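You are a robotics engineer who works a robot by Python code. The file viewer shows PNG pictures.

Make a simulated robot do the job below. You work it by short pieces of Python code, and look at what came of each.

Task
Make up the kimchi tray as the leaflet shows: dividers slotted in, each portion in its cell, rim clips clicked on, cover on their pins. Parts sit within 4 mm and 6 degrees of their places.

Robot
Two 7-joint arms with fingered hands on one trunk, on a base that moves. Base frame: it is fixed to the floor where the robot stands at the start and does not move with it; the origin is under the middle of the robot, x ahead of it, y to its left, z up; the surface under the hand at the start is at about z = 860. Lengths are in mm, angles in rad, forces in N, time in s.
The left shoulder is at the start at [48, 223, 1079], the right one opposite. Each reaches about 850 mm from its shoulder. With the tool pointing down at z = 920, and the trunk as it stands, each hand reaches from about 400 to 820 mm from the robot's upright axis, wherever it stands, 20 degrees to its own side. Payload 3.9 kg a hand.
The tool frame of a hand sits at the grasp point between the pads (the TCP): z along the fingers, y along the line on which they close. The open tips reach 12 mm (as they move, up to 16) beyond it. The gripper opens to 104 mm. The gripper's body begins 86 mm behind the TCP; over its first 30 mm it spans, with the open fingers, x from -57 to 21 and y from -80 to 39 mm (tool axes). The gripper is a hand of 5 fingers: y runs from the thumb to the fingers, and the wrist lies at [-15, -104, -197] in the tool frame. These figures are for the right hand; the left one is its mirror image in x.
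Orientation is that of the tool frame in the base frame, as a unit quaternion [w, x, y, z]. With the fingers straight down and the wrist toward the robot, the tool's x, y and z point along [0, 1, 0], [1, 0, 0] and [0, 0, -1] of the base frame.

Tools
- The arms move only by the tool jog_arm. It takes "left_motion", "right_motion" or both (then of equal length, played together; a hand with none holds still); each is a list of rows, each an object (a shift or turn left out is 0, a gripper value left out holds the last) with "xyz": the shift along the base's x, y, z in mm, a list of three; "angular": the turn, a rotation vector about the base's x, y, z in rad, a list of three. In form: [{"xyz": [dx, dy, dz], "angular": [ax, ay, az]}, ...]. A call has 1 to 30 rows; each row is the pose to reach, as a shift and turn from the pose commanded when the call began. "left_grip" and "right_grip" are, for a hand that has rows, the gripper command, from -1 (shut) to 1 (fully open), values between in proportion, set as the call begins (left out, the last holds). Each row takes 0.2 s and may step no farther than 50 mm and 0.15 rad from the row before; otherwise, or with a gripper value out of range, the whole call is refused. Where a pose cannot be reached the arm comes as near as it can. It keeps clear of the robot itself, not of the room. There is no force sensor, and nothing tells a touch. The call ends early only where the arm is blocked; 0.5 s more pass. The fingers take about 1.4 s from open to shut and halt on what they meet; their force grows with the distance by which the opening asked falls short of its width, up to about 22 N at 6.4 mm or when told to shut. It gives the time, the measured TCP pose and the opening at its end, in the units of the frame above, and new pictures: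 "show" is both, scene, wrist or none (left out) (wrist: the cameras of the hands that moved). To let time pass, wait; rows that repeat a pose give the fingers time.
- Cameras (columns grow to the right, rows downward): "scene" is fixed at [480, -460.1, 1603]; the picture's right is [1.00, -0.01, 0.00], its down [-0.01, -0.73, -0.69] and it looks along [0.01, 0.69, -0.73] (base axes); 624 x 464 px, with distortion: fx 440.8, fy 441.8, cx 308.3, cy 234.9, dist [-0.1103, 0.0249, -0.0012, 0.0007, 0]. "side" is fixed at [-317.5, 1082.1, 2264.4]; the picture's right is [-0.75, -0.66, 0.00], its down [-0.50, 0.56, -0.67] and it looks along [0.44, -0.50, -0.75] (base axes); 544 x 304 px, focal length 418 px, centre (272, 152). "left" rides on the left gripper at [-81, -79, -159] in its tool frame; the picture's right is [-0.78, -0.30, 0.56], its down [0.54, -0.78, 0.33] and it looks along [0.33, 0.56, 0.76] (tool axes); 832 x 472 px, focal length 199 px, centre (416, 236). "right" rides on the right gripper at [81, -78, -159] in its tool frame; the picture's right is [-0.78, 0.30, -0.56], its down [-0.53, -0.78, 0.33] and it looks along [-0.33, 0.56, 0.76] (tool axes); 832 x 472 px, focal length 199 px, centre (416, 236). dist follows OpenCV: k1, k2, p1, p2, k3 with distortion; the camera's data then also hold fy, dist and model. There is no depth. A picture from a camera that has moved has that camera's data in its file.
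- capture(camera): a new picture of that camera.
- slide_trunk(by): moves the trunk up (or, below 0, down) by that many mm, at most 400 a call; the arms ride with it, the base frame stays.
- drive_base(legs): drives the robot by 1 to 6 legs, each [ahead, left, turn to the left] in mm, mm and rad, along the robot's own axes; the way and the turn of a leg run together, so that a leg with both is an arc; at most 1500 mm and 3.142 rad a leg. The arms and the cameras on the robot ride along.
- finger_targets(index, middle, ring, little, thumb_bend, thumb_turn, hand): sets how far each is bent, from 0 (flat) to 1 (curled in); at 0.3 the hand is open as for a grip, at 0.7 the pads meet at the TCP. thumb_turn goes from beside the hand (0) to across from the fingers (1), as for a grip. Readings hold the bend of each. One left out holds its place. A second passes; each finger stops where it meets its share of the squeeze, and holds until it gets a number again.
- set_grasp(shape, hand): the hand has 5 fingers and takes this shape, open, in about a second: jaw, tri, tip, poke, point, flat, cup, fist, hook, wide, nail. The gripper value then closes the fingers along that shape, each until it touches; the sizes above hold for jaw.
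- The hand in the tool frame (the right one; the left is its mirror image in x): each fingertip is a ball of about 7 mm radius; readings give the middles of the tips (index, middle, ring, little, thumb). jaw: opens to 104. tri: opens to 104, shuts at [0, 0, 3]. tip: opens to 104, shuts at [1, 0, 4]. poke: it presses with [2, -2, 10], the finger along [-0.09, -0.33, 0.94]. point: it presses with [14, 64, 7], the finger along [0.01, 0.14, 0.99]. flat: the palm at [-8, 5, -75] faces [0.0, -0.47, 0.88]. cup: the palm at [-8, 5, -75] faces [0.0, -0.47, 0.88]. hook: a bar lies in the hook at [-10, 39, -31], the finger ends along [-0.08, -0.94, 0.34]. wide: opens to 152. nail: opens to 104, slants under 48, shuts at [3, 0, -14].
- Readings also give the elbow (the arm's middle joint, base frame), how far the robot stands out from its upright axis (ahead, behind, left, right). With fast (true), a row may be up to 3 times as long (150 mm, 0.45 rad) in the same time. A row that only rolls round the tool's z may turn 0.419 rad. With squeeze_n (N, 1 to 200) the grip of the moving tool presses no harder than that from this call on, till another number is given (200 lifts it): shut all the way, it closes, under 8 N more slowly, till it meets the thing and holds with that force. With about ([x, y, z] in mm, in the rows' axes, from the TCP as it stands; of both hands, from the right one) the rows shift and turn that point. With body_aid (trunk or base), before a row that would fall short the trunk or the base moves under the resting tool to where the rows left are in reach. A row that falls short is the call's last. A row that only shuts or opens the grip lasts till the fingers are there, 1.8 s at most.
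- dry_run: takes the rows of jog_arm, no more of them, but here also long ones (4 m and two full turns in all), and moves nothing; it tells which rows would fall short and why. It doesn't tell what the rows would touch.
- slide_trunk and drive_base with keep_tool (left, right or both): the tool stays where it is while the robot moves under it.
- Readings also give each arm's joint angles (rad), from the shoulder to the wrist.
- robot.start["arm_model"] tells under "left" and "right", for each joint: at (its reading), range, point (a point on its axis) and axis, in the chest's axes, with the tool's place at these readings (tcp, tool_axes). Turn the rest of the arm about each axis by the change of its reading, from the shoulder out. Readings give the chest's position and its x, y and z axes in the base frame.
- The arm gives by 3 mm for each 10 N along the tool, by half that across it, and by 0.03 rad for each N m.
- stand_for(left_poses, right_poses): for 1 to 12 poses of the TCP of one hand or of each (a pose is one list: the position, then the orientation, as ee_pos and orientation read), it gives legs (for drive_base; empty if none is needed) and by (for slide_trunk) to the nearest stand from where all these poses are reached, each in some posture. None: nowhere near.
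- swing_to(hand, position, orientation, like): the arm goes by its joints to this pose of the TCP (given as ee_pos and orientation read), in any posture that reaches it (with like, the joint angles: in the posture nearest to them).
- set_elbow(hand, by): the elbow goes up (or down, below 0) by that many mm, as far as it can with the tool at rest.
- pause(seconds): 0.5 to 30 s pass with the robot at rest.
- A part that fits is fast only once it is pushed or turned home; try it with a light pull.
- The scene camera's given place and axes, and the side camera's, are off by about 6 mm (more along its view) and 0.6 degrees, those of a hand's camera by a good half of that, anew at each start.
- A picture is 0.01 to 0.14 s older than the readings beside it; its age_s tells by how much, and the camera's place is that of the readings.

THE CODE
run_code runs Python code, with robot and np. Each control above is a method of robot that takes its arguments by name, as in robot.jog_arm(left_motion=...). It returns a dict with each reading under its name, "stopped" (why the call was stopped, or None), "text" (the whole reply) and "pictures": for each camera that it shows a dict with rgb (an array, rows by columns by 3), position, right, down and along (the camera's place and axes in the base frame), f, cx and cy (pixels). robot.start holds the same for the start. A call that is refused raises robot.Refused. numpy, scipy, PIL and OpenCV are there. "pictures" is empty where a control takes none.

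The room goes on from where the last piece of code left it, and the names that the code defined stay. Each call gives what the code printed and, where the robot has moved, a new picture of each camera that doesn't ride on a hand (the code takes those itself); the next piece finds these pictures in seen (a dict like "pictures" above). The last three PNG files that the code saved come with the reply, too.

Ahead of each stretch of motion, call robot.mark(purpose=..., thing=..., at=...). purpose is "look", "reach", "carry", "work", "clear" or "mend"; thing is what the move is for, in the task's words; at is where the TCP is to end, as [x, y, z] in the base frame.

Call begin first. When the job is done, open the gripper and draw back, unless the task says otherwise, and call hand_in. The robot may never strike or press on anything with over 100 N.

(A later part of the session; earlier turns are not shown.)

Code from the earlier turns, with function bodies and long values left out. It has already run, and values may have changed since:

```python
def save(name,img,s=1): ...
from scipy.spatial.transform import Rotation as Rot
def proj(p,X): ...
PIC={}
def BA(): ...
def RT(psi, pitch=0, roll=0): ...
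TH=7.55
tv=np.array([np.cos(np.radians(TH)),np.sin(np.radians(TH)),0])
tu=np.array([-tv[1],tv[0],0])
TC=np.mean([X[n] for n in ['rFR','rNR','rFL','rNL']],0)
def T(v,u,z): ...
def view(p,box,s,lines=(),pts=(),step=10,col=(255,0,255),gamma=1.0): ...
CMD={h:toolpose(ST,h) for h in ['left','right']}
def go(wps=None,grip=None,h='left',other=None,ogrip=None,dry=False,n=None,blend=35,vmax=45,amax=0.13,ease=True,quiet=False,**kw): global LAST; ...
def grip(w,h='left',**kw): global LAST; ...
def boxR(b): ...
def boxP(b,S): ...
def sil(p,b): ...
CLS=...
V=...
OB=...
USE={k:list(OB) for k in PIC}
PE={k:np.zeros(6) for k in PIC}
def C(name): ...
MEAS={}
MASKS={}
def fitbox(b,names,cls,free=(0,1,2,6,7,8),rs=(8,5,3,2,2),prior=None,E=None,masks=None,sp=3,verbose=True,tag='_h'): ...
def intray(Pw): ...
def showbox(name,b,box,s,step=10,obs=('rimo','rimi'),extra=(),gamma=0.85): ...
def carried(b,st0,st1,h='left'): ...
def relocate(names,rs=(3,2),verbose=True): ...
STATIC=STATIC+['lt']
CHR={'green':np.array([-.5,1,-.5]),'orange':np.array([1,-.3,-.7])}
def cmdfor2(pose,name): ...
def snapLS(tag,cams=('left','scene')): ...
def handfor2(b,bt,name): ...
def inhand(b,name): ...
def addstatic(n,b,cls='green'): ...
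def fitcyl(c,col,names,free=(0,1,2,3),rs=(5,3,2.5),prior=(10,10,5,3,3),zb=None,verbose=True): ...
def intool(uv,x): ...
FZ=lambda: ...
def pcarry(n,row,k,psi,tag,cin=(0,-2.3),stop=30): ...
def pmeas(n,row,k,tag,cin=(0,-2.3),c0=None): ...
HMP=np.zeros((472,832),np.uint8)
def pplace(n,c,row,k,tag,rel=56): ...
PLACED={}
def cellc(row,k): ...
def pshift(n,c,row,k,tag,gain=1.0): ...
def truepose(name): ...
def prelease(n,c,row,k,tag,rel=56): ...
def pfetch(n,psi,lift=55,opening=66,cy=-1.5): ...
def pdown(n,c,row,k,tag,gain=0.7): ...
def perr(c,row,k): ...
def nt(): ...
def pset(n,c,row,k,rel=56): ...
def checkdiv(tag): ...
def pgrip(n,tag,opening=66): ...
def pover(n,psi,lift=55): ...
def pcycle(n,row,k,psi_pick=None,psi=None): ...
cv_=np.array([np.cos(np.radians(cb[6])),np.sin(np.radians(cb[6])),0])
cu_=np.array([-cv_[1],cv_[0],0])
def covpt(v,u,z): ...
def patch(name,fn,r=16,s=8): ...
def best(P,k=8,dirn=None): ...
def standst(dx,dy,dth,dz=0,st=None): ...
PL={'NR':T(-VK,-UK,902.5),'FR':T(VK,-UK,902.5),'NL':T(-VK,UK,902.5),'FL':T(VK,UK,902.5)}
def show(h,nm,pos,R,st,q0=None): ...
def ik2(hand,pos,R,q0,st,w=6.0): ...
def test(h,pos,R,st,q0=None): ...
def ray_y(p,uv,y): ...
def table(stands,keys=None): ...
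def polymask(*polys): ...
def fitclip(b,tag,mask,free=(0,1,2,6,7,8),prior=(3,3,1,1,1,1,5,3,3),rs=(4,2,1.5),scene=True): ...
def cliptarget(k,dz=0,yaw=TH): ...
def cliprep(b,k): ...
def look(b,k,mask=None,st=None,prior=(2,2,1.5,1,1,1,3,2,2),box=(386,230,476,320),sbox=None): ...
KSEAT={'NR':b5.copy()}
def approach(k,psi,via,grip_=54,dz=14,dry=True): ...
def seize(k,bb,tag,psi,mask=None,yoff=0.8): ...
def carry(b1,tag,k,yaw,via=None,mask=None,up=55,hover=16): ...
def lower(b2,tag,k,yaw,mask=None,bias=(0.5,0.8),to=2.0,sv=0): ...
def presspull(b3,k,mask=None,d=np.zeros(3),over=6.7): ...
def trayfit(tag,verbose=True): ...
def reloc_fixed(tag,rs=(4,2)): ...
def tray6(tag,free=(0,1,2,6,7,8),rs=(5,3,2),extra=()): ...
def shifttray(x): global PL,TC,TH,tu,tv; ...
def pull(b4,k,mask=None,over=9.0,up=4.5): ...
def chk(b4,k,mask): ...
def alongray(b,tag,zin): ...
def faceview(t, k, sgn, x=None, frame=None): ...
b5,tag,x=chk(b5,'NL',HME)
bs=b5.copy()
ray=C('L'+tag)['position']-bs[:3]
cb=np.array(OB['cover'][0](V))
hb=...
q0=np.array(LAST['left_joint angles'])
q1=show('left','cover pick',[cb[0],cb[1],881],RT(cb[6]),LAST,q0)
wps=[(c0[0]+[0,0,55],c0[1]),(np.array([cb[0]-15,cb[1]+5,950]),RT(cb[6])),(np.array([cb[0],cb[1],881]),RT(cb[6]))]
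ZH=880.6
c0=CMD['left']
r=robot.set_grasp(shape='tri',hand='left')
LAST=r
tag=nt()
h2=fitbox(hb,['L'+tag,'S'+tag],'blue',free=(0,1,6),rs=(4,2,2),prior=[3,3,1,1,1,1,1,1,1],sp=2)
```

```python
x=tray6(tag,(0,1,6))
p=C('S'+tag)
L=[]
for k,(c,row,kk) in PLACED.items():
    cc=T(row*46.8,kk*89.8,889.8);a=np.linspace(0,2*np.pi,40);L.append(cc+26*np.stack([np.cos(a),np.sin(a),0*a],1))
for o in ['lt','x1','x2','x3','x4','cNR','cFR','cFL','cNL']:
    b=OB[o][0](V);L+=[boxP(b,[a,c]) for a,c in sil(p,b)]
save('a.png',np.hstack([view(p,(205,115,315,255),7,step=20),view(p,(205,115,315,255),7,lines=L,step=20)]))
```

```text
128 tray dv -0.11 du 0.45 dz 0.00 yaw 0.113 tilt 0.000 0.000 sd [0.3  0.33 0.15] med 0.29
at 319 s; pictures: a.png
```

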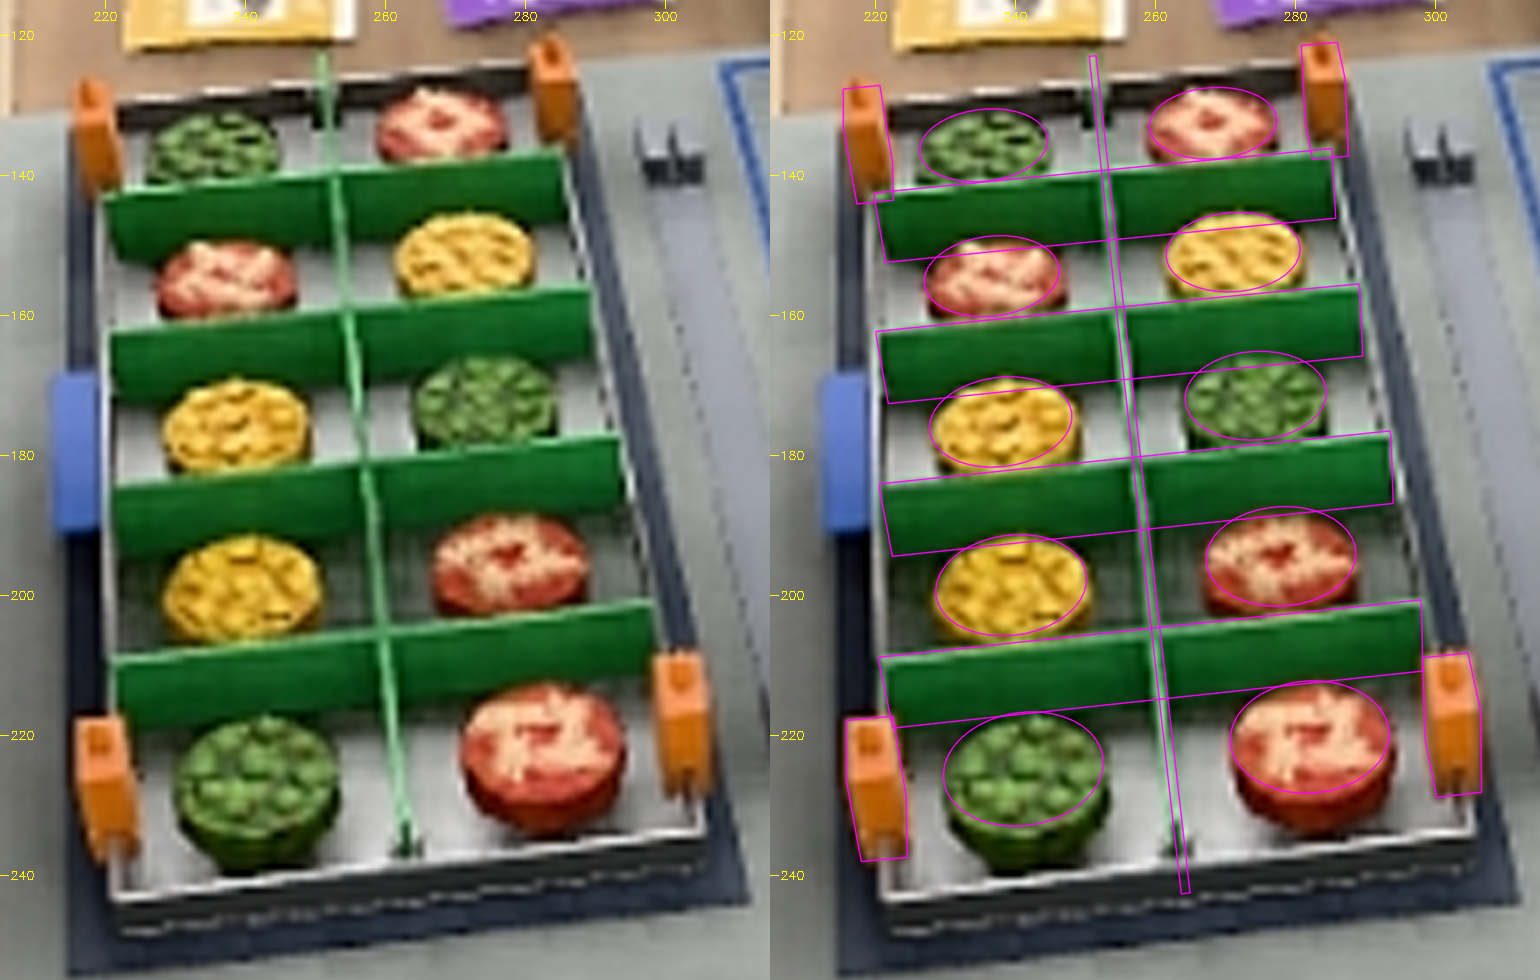

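```python
for t in ['122','126']:
    n='L'+t;USE[n]=list(STATIC);relocate([n],(3,2),verbose=False)
COL={'R':'red','Y':'yellow','G':'green'}
worst=0
for k,(c,row,kk) in PLACED.items():
    c0_=np.array(c,float).copy();c0_[:2]=T(row*46.8,kk*89.8,0)[:2]
    try: cc=fitcyl(c0_,k[0],['S128','L122','L126'],free=(0,1),rs=(4,3,2.5),verbose=False)
    except KeyError: cc=fitcyl(c0_,COL[k[0]],['S128','L122','L126'],free=(0,1),rs=(4,3,2.5),verbose=False)
    o=intray(cc[:3])[:2]-[row*46.8,kk*89.8];worst=max(worst,np.linalg.norm(o))
    print(k,row,kk,o.round(1),[len(MEAS[(n,'_c')][0]) for n in ['S128','L122','L126']])
checkdiv('122')
print(worst)
```

```text
R4 1 -2 [0.9 1.5] [64, 0, 0]
R3 1 -1 [-1.2 -1.4] [35, 0, 0]
R2 1 2 [-0.9  0.5] [32, 63, 64]
R1 -1 1 [ 1.2 -0.1] [33, 62, 61]
Y1 1 1 [0.5 1.6] [33, 63, 61]
Y2 -1 0 [0.4 0.2] [33, 12, 4]
Y3 -1 -1 [-0.   1.5] [35, 0, 0]
G3 1 0 [ 0.3 -0.8] [30, 7, 3]
G1 -1 2 [-1.5 -0.1] [33, 45, 43]
G2 -1 -2 [0.3 0.1] [64, 0, 0]
x1 yaw -0.4 lean -0.0 u -0.0 170 | x2 yaw -0.1 lean -1.1 u -0.3 217 | x3 yaw -0.0 lean -1.0 u -0.7 0 | x4 yaw 0.2 lean 1.0 u -0.1 0 | 
1.840633995430517
at 319 s; pictures: none, as the robot has not moved
```

```python
R=RT(7.48);tgt=np.array([629.75,488.2,ZH])+R@np.array([-0.3,0.5,0])
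robot.mark(purpose='reach',thing='cover',at=[float(v) for v in tgt])
go([cmdfor2((tgt,R),'L128')],vmax=10)
t1=nt();snapLS(t1);MASKS['L'+t1]=HMP;relocate(['L'+t1],(4,2))
inhand(h2,'L'+t1);tp,tR=truepose('L'+t1);c=tR.T@(h2[:3]-tp);print(tp)
if abs(c[0])<2.2 and abs(c[1])<3 and -9<c[2]<-4.5:
    grip(0,squeeze_n=16)
    STATIC.remove('cover')
    tag=nt();snapLS(tag);print(tag);relocate(['L'+tag],(4,2))
    cb0=np.array(OB['cover'][0](V));cb1=fitbox(cb0,['L'+tag,'S'+tag],'blue',free=(0,1,2,6,7,8),rs=(5,3,2),prior=[3,3,2,1,1,1,1,1,1])
    print('cover moved',(cb1-cb0).round(2));inhand(cb1,'L'+tag)
    save('a.png',showbox('L'+tag,cb1,(280,40,832,472),2,obs=(),step=50))
```

```text
left t 320.0 stop None pos [631.2 487.4 879.6] yaw 7.22 err [0.62 0.08 0.1 ] [-3.1 -5.5  0.7] w 44.9 q [-0.33  1.22  0.17  1.45  0.98 -0.75  0.45] chest [27.7, 31.2, 1254.2]

L129 195 med 0.06 [-0.96 -0.55 -0.08 -0.77  0.18  0.08]
in hand: top centre [ 0.5 -1.2 -7.7] yaw 0.1 up [ 0.  0. -1.] tips [[-6.9, 29.2, 4.6], [8.1, 28.9, 2.9], [0.0, -29.8, 2.0]]
[631.12 487.72 879.57]
left t 322.1 stop None pos [630.8 487.4 879.7] yaw 7.22 err [0.22 0.08 0.2 ] [-3.1 -5.5  0.7] w 12.5 q [-0.33  1.22  0.17  1.46  0.98 -0.75  0.45] chest [27.5, 31.2, 1254.2]
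tips [[-8.1, 11.1, 4.2], [8.2, 12.0, 3.1], [25.0, -6.4, -57.3], [35.4, -7.3, -63.8], [0.3, -13.7, 2.8]]
130
Traceback (most recent call last):
  File "code131", line 9, in <module>
    tag=nt();snapLS(tag);print(tag);relocate(['L'+tag],(4,2))
                                    ~~~~~~~~^^^^^^^^^^^^^^^^^
  File "code18", line 28, in relocate
    measure(names,rr);fitall(free=[],names=names,cams=[],verbose=verbose and rr==rs[-1])
                      ~~~~~~^^^^^^^^^^^^^^^^^^^^^^^^^^^^^^^^^^^^^^^^^^^^^^^^^^^^^^^^^^^^
  File "code13", line 37, in fitall
    r=np.concatenate(res(x))
ValueError: need at least one array to concatenate
at 322 s; pictures: scene, side
```

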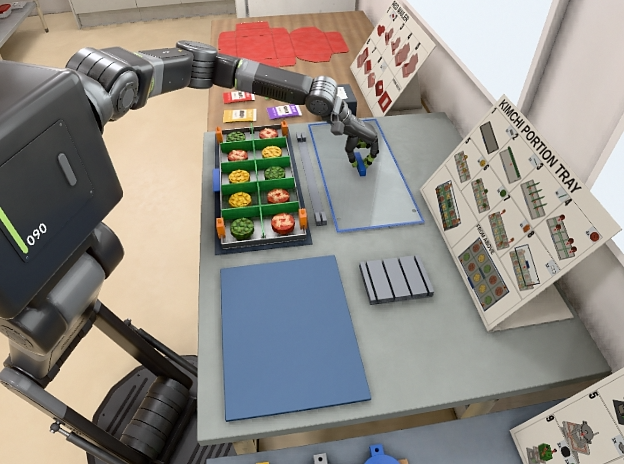

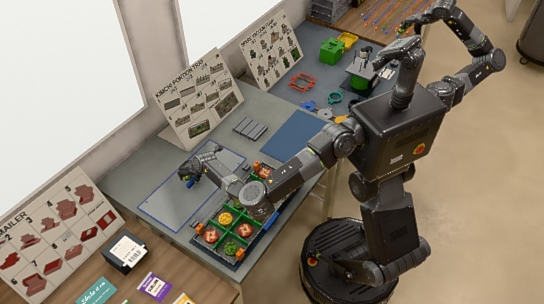

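```python
tag='130';PE['L130']=PE['L129']*0.5
cb0=np.array(OB['cover'][0](V));cb1=fitbox(cb0,['L'+tag,'S'+tag],'blue',free=(0,1,2,6,7,8),rs=(5,3,2),prior=[3,3,2,1,1,1,1,1,1])
print('cover moved',(cb1-cb0).round(2));inhand(cb1,'L'+tag)
save('a.png',showbox('L'+tag,cb1,(280,40,832,472),2,obs=(),step=50))
save('b.png',showbox('S'+tag,cb1,(295,110,435,240),6,obs=(),step=20))
```

```text
box [630.28 487.94 866.4  106.32 227.54   0.5    7.53   0.1   -0.03] sd [0.04 0.13 0.07 0.03 0.04 0.05] n {'L130': 260, 'S130': 104} med 0.07
cover moved [ 0.55  0.12  0.05  0.    0.    0.    0.02  0.1  -0.03]
in hand: top centre [-0.  -1.1 13.3] yaw 0.2 up [ 0.  0. -1.] tips [[-8.1, 11.1, 4.2], [8.2, 12.0, 3.1], [0.3, -13.7, 2.8]]
at 322 s; pictures: a.png, b.png
```

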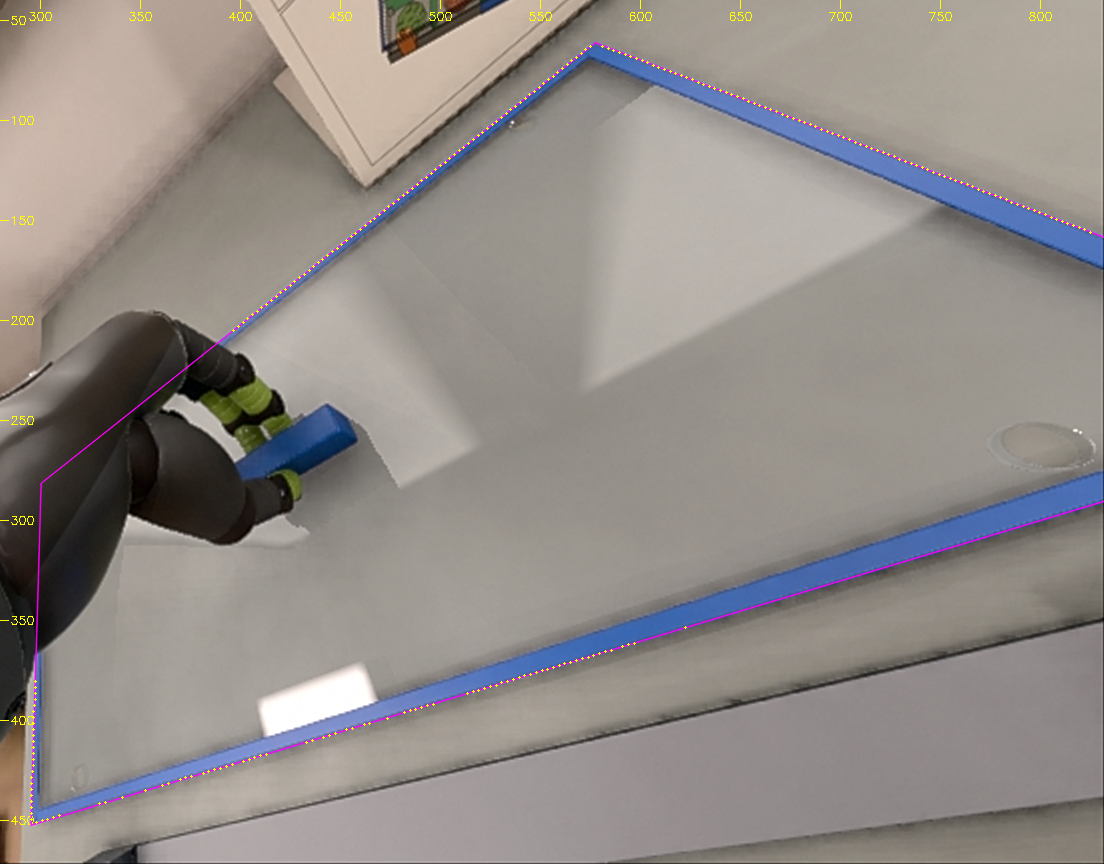

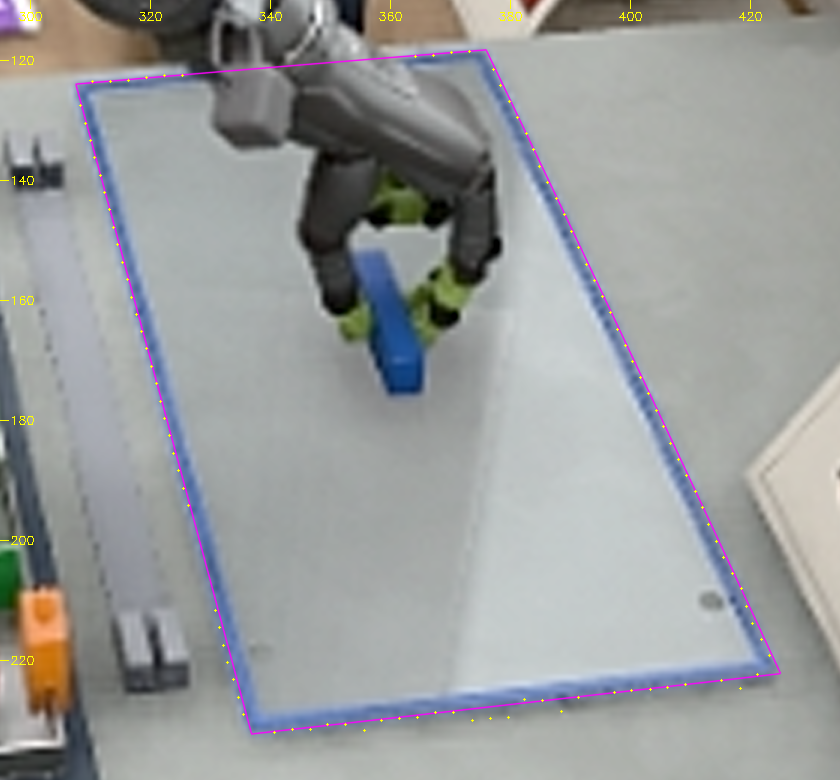

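```python
c0=CMD['left'];st0=LAST
robot.mark(purpose='carry',thing='cover',at=[float(TC[0]),float(TC[1]),927.])
go([(c0[0]+[-12,-2,82],c0[1])],vmax=20)
print(LAST['left_fingertips'])
def lookcover(cb,st0,rs=(8,5,3,2),reloc=True):
    tag=nt();snapLS(tag);print(tag)
    if reloc:
        try: relocate(['L'+tag],(4,2))
        except ValueError: print('no fixed edges')
    b=fitbox(carried(cb,st0,LAST) if st0 is not None else cb,['L'+tag,'S'+tag],'blue',free=(0,1,2,6,7,8),rs=rs,prior=[5,5,5,1,1,1,3,3,3])
    inhand(b,'L'+tag)
    save('a.png',showbox('L'+tag,b,(280,20,832,472),2,obs=(),step=50))
    return b,tag
cb2,tag=lookcover(cb1,st0)
save('b.png',showbox('S'+tag,cb2,(280,80,440,240),5,obs=(),step=20))
```

```text
left t 323.7 stop None pos [621.  486.7 960.2] yaw 7.22 err [ 2.42  1.38 -1.3 ] [-3.1 -5.5  0.7] w 10.5 q [-0.55  1.23  0.57  1.62  1.03 -0.98  0.42] chest [28.1, 31.7, 1254.2]
[[-8.1, 11.1, 4.2], [8.2, 12.0, 3.1], [24.7, -4.4, -65.0], [36.4, -5.8, -69.2], [0.3, -13.7, 2.8]]
131

L131 204 med 0.18 [ 0.09 -0.01  0.59 -0.25 -0.25 -0.78]
box [618.4  485.33 946.54 106.32 227.54   0.5    4.99   0.57   0.54] sd [0.04 0.14 0.11 0.02 0.05 0.05] n {'L131': 293, 'S131': 103} med 0.12
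in hand: top centre [ 0.9 -1.2 13.7] yaw -2.3 up [-0.01  0.01 -1.  ] tips [[-8.1, 11.1, 4.2], [8.2, 12.0, 3.1], [0.3, -13.7, 2.8]]
at 324 s; pictures: scene, side, a.png, b.png
```

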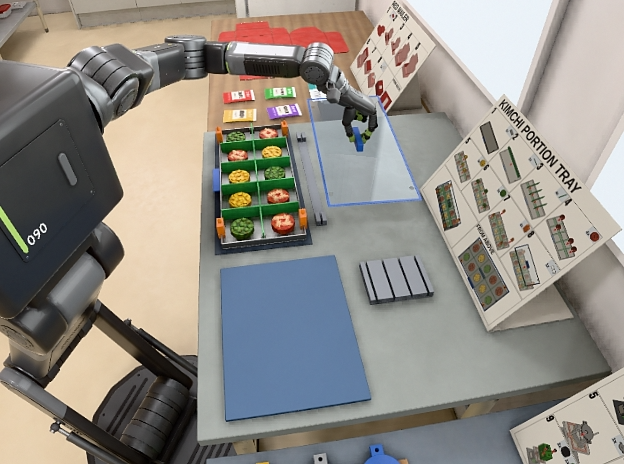

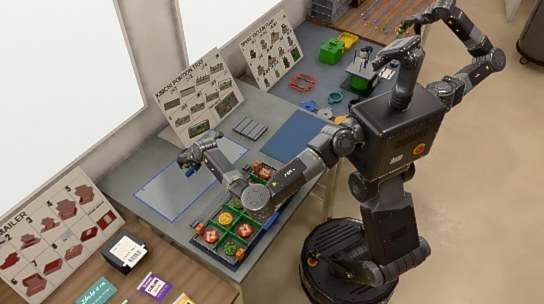

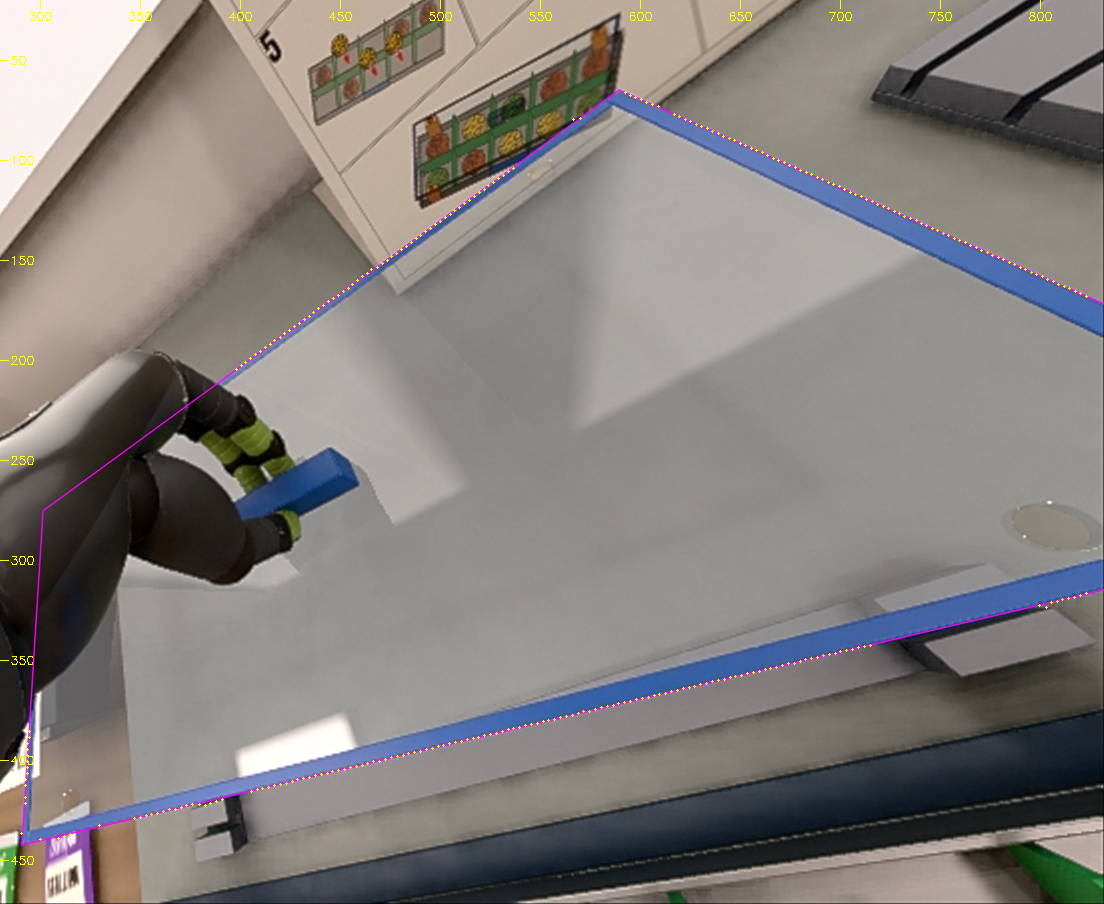

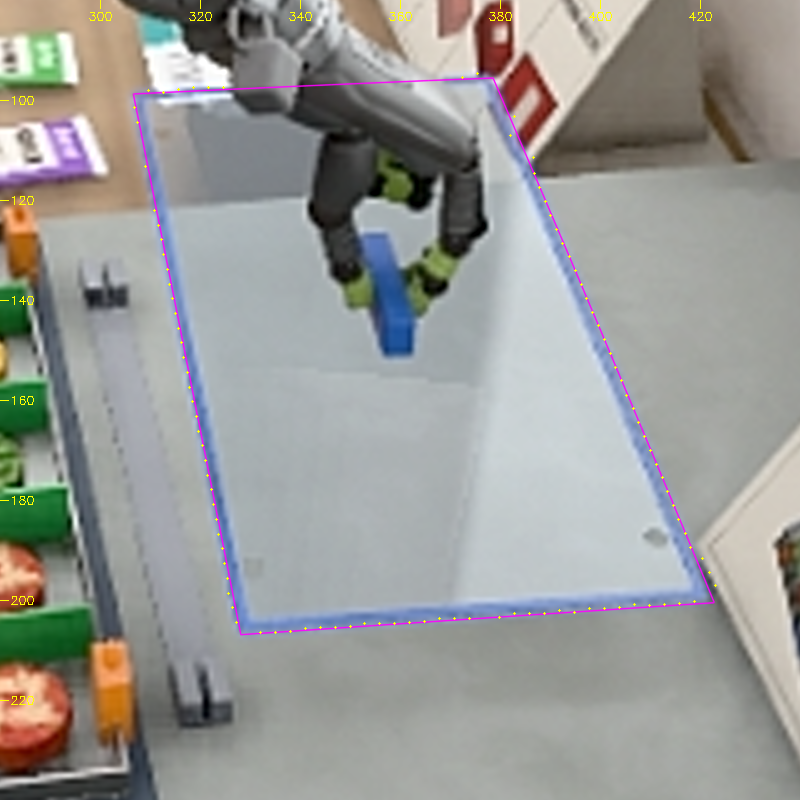

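```python
cb2b,tag=lookcover(cb2,None,rs=(4,2))
for k,b in KSEAT.items(): cliprep(b,k)
ZC=913.7
def covtarget(dz):
    p=T(0,-0.3,ZC+dz);return np.array([p[0],p[1],p[2],106.32,227.54,0.5,TH,0,0])
cp=handfor2(cb2b,covtarget(18),'L'+tag);c0=CMD['left']
e=truepose('L'+tag)[0]-c0[0];e[2]=0;cp=(cp[0]+0.7*e,cp[1])
wps=[(np.r_[cp[0][:2]+8*tv[:2],c0[0][2]],cp[1]),cp]
r=go(wps,dry=True,blend=14,vmax=30)
if 'every row is in reach' in r['text'] and abs(cb2b[6]-cb2[6])<0.5:
    st0=LAST
    go(wps,blend=14,vmax=30)
    print(LAST['left_elbow'])
    cb3,tag=lookcover(cb2b,st0)
    save('b.png',showbox('S'+tag,cb3,(195,100,325,255),6,obs=(),step=20))
```

```text
132

L132 204 med 0.19 [ 0.09 -0.01  0.61 -0.24 -0.26 -0.75]
box [618.39 485.35 946.55 106.32 227.54   0.5    5.     0.56   0.54] sd [0.04 0.14 0.1  0.02 0.05 0.05] n {'L132': 294, 'S132': 103} med 0.12
in hand: top centre [ 0.9 -1.2 13.7] yaw -2.3 up [-0.01  0.01 -1.  ] tips [[-8.1, 11.1, 4.2], [8.2, 12.0, 3.1], [0.3, -13.7, 2.8]]
NR top dv,du 0.10 0.02 | slot root -0.58 0.27 | foot -0.90 0.40 | above seat 0.63 | yaw -0.5 tilt 0.6 1.6
FR top dv,du -0.30 0.34 | slot root -0.30 0.34 | foot -0.30 0.34 | above seat 0.30 | yaw 0.2 tilt 0.0 0.0
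FL top dv,du -0.11 -0.19 | slot root -0.11 -0.19 | foot -0.11 -0.19 | above seat 0.00 | yaw 0.0 tilt 0.0 0.0
NL top dv,du 0.32 0.00 | slot root 0.32 0.00 | foot 0.32 0.00 | above seat -0.20 | yaw 0.0 tilt 0.0 0.0
11 rows: every row is in reach
left fingertips at the last pose, as now bent (base frame): [[373.0, 431.0, 943.0], [371.0, 448.0, 944.0], [351.0, 462.0, 1012.0], [348.0, 473.0, 1017.0], [347.0, 435.0, 944.0]]
left t 327.1 stop None pos [360.8 435.3 946.5] yaw 9.98 err [ 1.07 -2.25 -0.17] [-3.7 -3.   2.3] w 10.2 q [-0.87  0.31  1.1   2.42  0.86 -1.27  0.16] chest [25.9, 31.3, 1253.9]
[-33.1, 415.4, 1048.4]
133

L133 341 med 0.15 [ 0.12  0.08 -0.11 -0.14 -0.78 -0.06]
box [359.55 436.6  931.89 106.32 227.54   0.5    8.95  -0.44   1.17] sd [0.08 0.17 0.19 0.02 0.06 0.18] n {'L133': 192, 'S133': 86} med 0.08
in hand: top centre [ 0.4 -1.2 14.4] yaw -0.9 up [-0.    0.03 -1.  ] tips [[-7.6, 11.4, 4.2], [8.5, 12.1, 4.0], [0.3, -13.7, 2.8]]
at 327 s; pictures: scene, side, a.png, b.png
```

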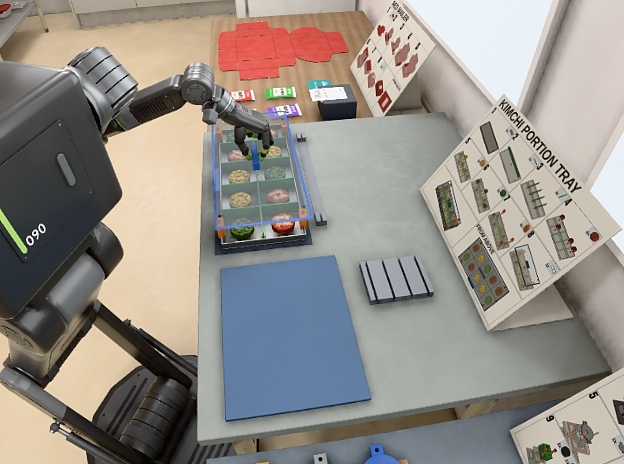

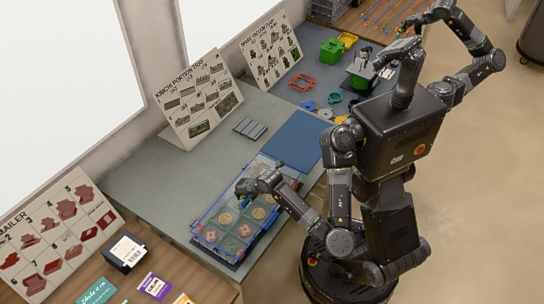

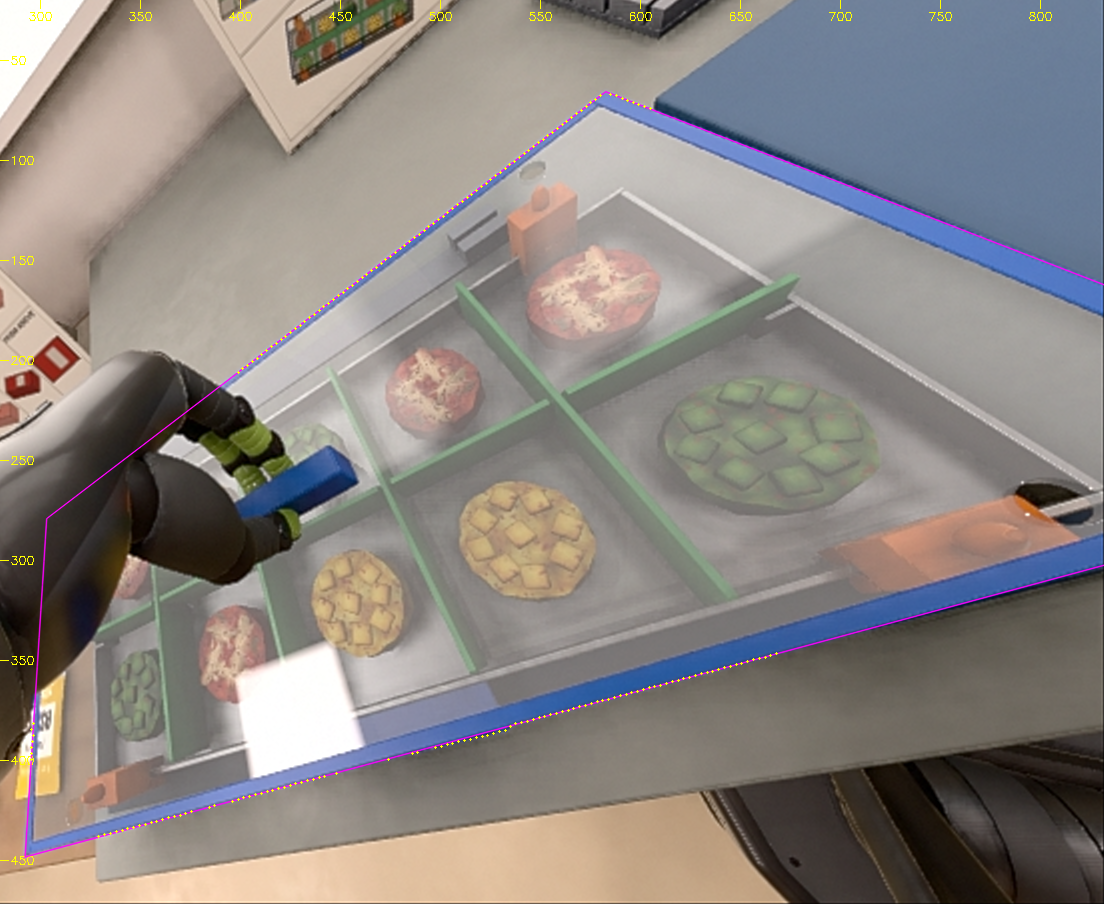

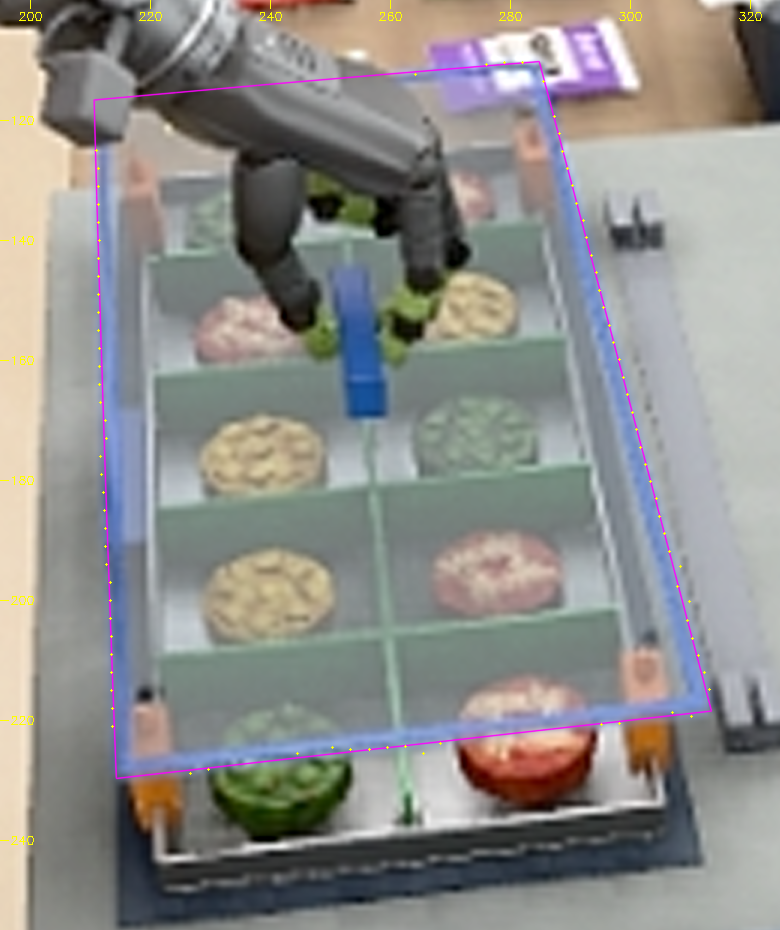

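```python
HOLE={'NR':(-93.6,-184.4),'FR':(93.6,-184.4),'NL':(-93.6,185.2),'FL':(93.6,185.2)}
def covrep(b):
    R=boxR(b)
    for k,(v,u) in HOLE.items():
        h=b[:3]+R@np.array([v,u,0]);d=h-np.r_[PL[k][:2],ZC];print(k,'dv %.1f du %.1f dz %.1f'%(d@tv,d@tu,d[2]),end=' | ')
    print('yaw %.2f tilt %.2f %.2f'%(b[6]-TH,b[7],b[8]))
def holeviews(b,tag,keys=('NR','FR','NL')):
    p=C('L'+tag);R=boxR(b);ims=[];a=np.linspace(0,2*np.pi,40);ring=np.stack([np.cos(a),np.sin(a),0*a],1)
    for k in keys:
        h=b[:3]+R@np.array([*HOLE[k],0]);pin=np.r_[PL[k][:2],910.4]
        uv=proj(p,(h+pin)/2);r_=50 if k=='NR' else 25;x0=int(np.clip(uv[0]-r_,0,832-2*r_));y0=int(np.clip(uv[1]-r_,0,472-2*r_))
        ims.append(view(p,(x0,y0,x0+2*r_,y0+2*r_),250//r_,lines=[h+5.4*ring,pin+3.7*ring],pts=[pin+[0,0,10.5]],step=20))
    return np.hstack(ims)
covrep(cb3)
im0=holeviews(cb3,tag)
cp=handfor2(cb3,covtarget(13),'L'+tag);st0=LAST
go([cp],vmax=3,amax=0.012)
cb4,tag=lookcover(cb3,st0,rs=(5,3,2));covrep(cb4)
save('b.png',np.vstack([im0,holeviews(cb4,tag)]))
```

```text
NR dv 4.6 du -3.3 dz 21.5 | FR dv 4.6 du 0.9 dz 17.7 | NL dv -3.7 du -3.4 dz 18.7 | FL dv -3.7 du 0.7 dz 14.9 | yaw 1.29 tilt -0.44 1.17
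left t 328.0 stop None pos [359.5 438.7 941.4] yaw 9.01 err [ 0.67 -0.   -0.09] [-5.6 -1.6  7.8] w 10.2 q [-0.88  0.28  1.09  2.41  0.87 -1.23  0.11] chest [25.7, 31.2, 1253.9]
134

L134 311 med 0.14 [ 0.07  0.92 -0.21  0.98 -0.25  0.66]
box [358.19 438.9  927.62 106.32 227.54   0.5    7.96  -0.15   0.13] sd [0.07 0.18 0.17 0.02 0.06 0.17] n {'L134': 208, 'S134': 75} med 0.10
in hand: top centre [ 0.5 -1.2 14.3] yaw -0.9 up [-0.    0.03 -1.  ] tips [[-7.6, 11.4, 4.2], [8.5, 12.1, 4.0], [0.3, -13.7, 2.8]]
NR dv 0.3 du 0.7 dz 14.6 | FR dv 0.4 du 1.7 dz 14.2 | NL dv -1.6 du 0.7 dz 13.6 | FL dv -1.5 du 1.6 dz 13.2 | yaw 0.30 tilt -0.15 0.13
at 328 s; pictures: scene, side, a.png, b.png
```

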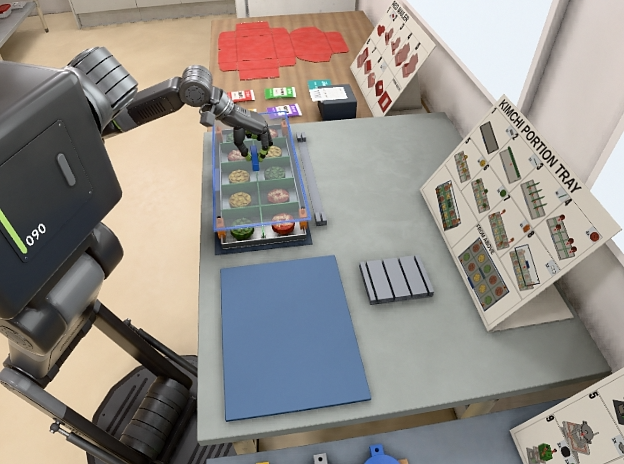

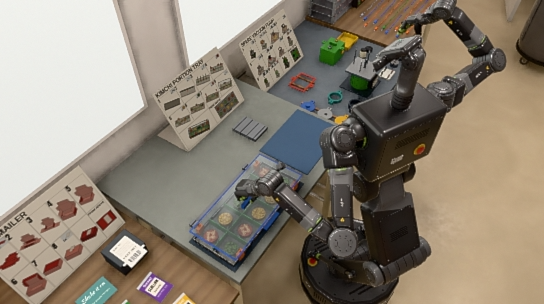

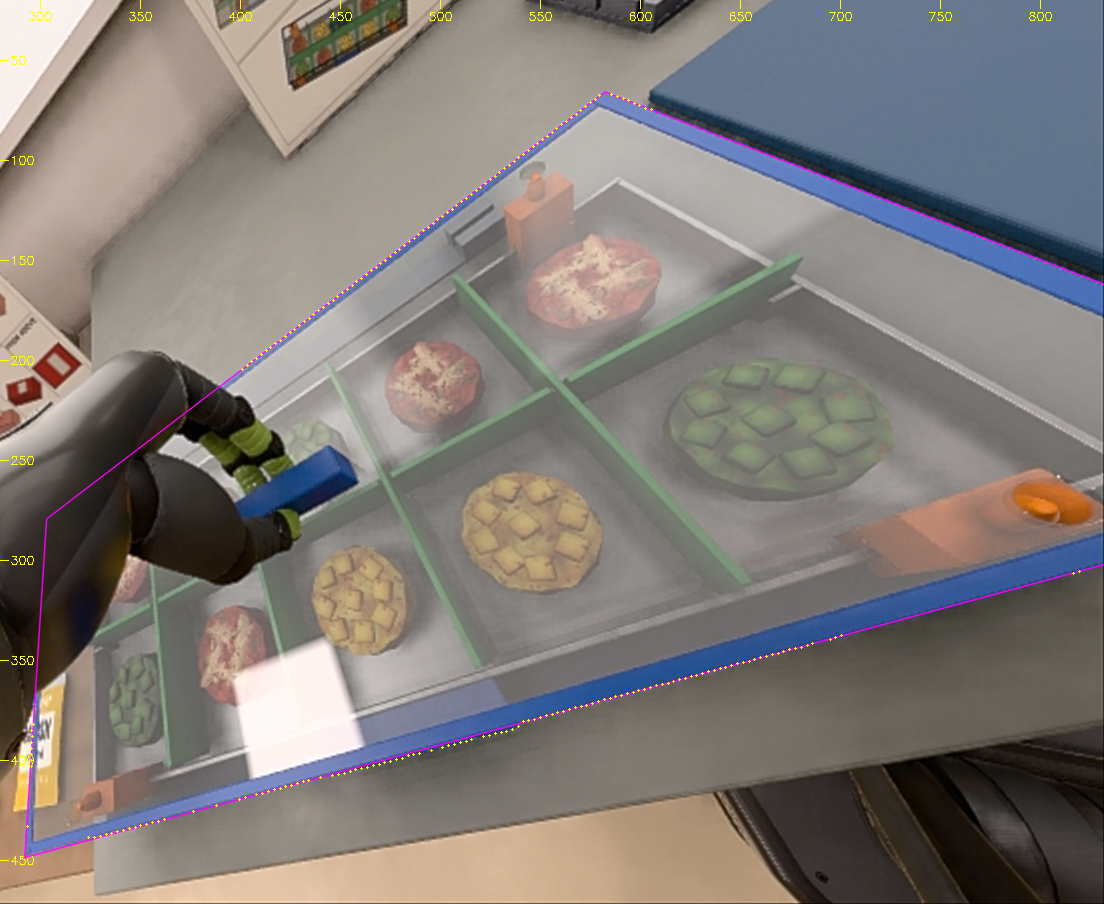

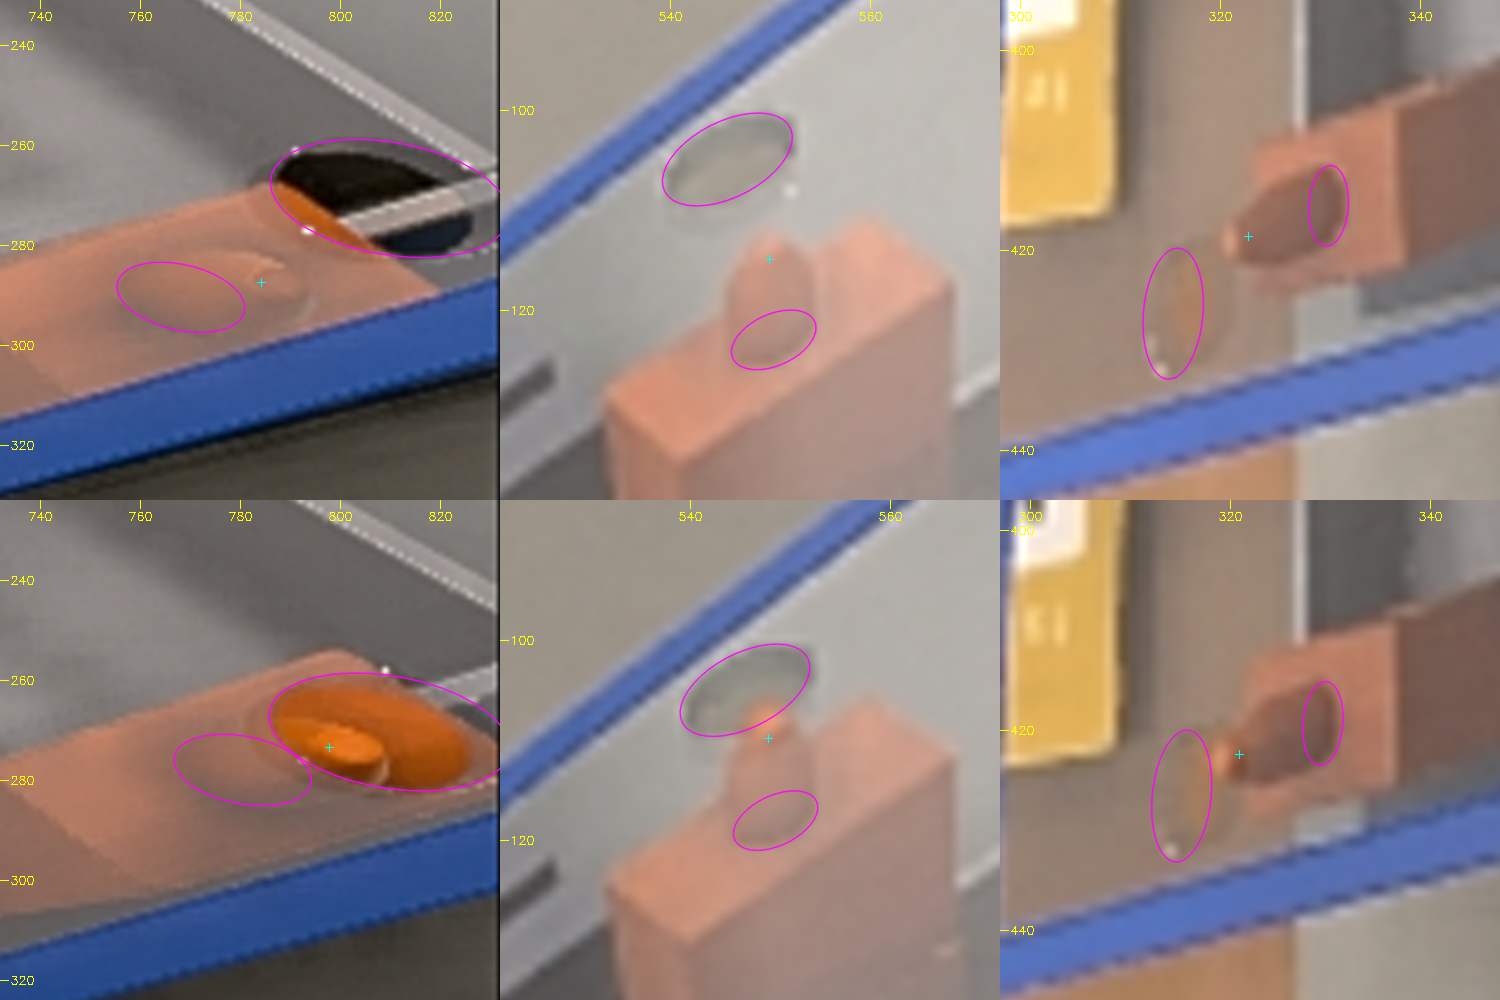

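```python
cp=handfor2(cb4,covtarget(11.5),'L'+tag);st0=LAST
go([cp,(cp[0]-[0,0,11.3],cp[1])],vmax=3.5,amax=0.012,blend=0.5)
cb5,tag=lookcover(cb4,st0,rs=(5,3,2));covrep(cb5);print(truepose('L'+tag)[0]-CMD['left'][0])
save('b.png',holeviews(cb5,tag))
save('c.png',view(C('S'+tag),(200,105,320,255),6,step=20))
```

```text
left t 329.4 stop None pos [359.8 437.6 929.5] yaw 8.43 err [ 0.28 -0.08  1.72] [ 0.5 -4.6  3.2] w 9.7 q [-0.87  0.26  1.05  2.39  0.84 -1.2   0.09] chest [25.4, 30.8, 1253.9]
135

L135 381 med 0.23 [-1.4  -1.16 -0.43 -0.07  0.89 -0.84]
box [359.51 437.88 915.15 106.32 227.54   0.5    7.45   0.02  -0.02] sd [0.05 0.14 0.11 0.02 0.05 0.05] n {'L135': 215, 'S135': 86} med 0.05
in hand: top centre [ 0.2 -1.1 14.2] yaw -0.9 up [ 0.01  0.03 -1.  ] tips [[-7.6, 11.4, 4.2], [7.6, 12.2, 3.1], [0.3, -13.7, 2.8]]
NR dv -0.1 du 0.3 dz 1.3 | FR dv -0.0 du -0.4 dz 1.4 | NL dv 1.2 du 0.3 dz 1.5 | FL dv 1.3 du -0.4 dz 1.6 | yaw -0.21 tilt 0.02 -0.02
[0.66 0.02 1.63]
at 329 s; pictures: scene, side, a.png, b.png, c.png
```

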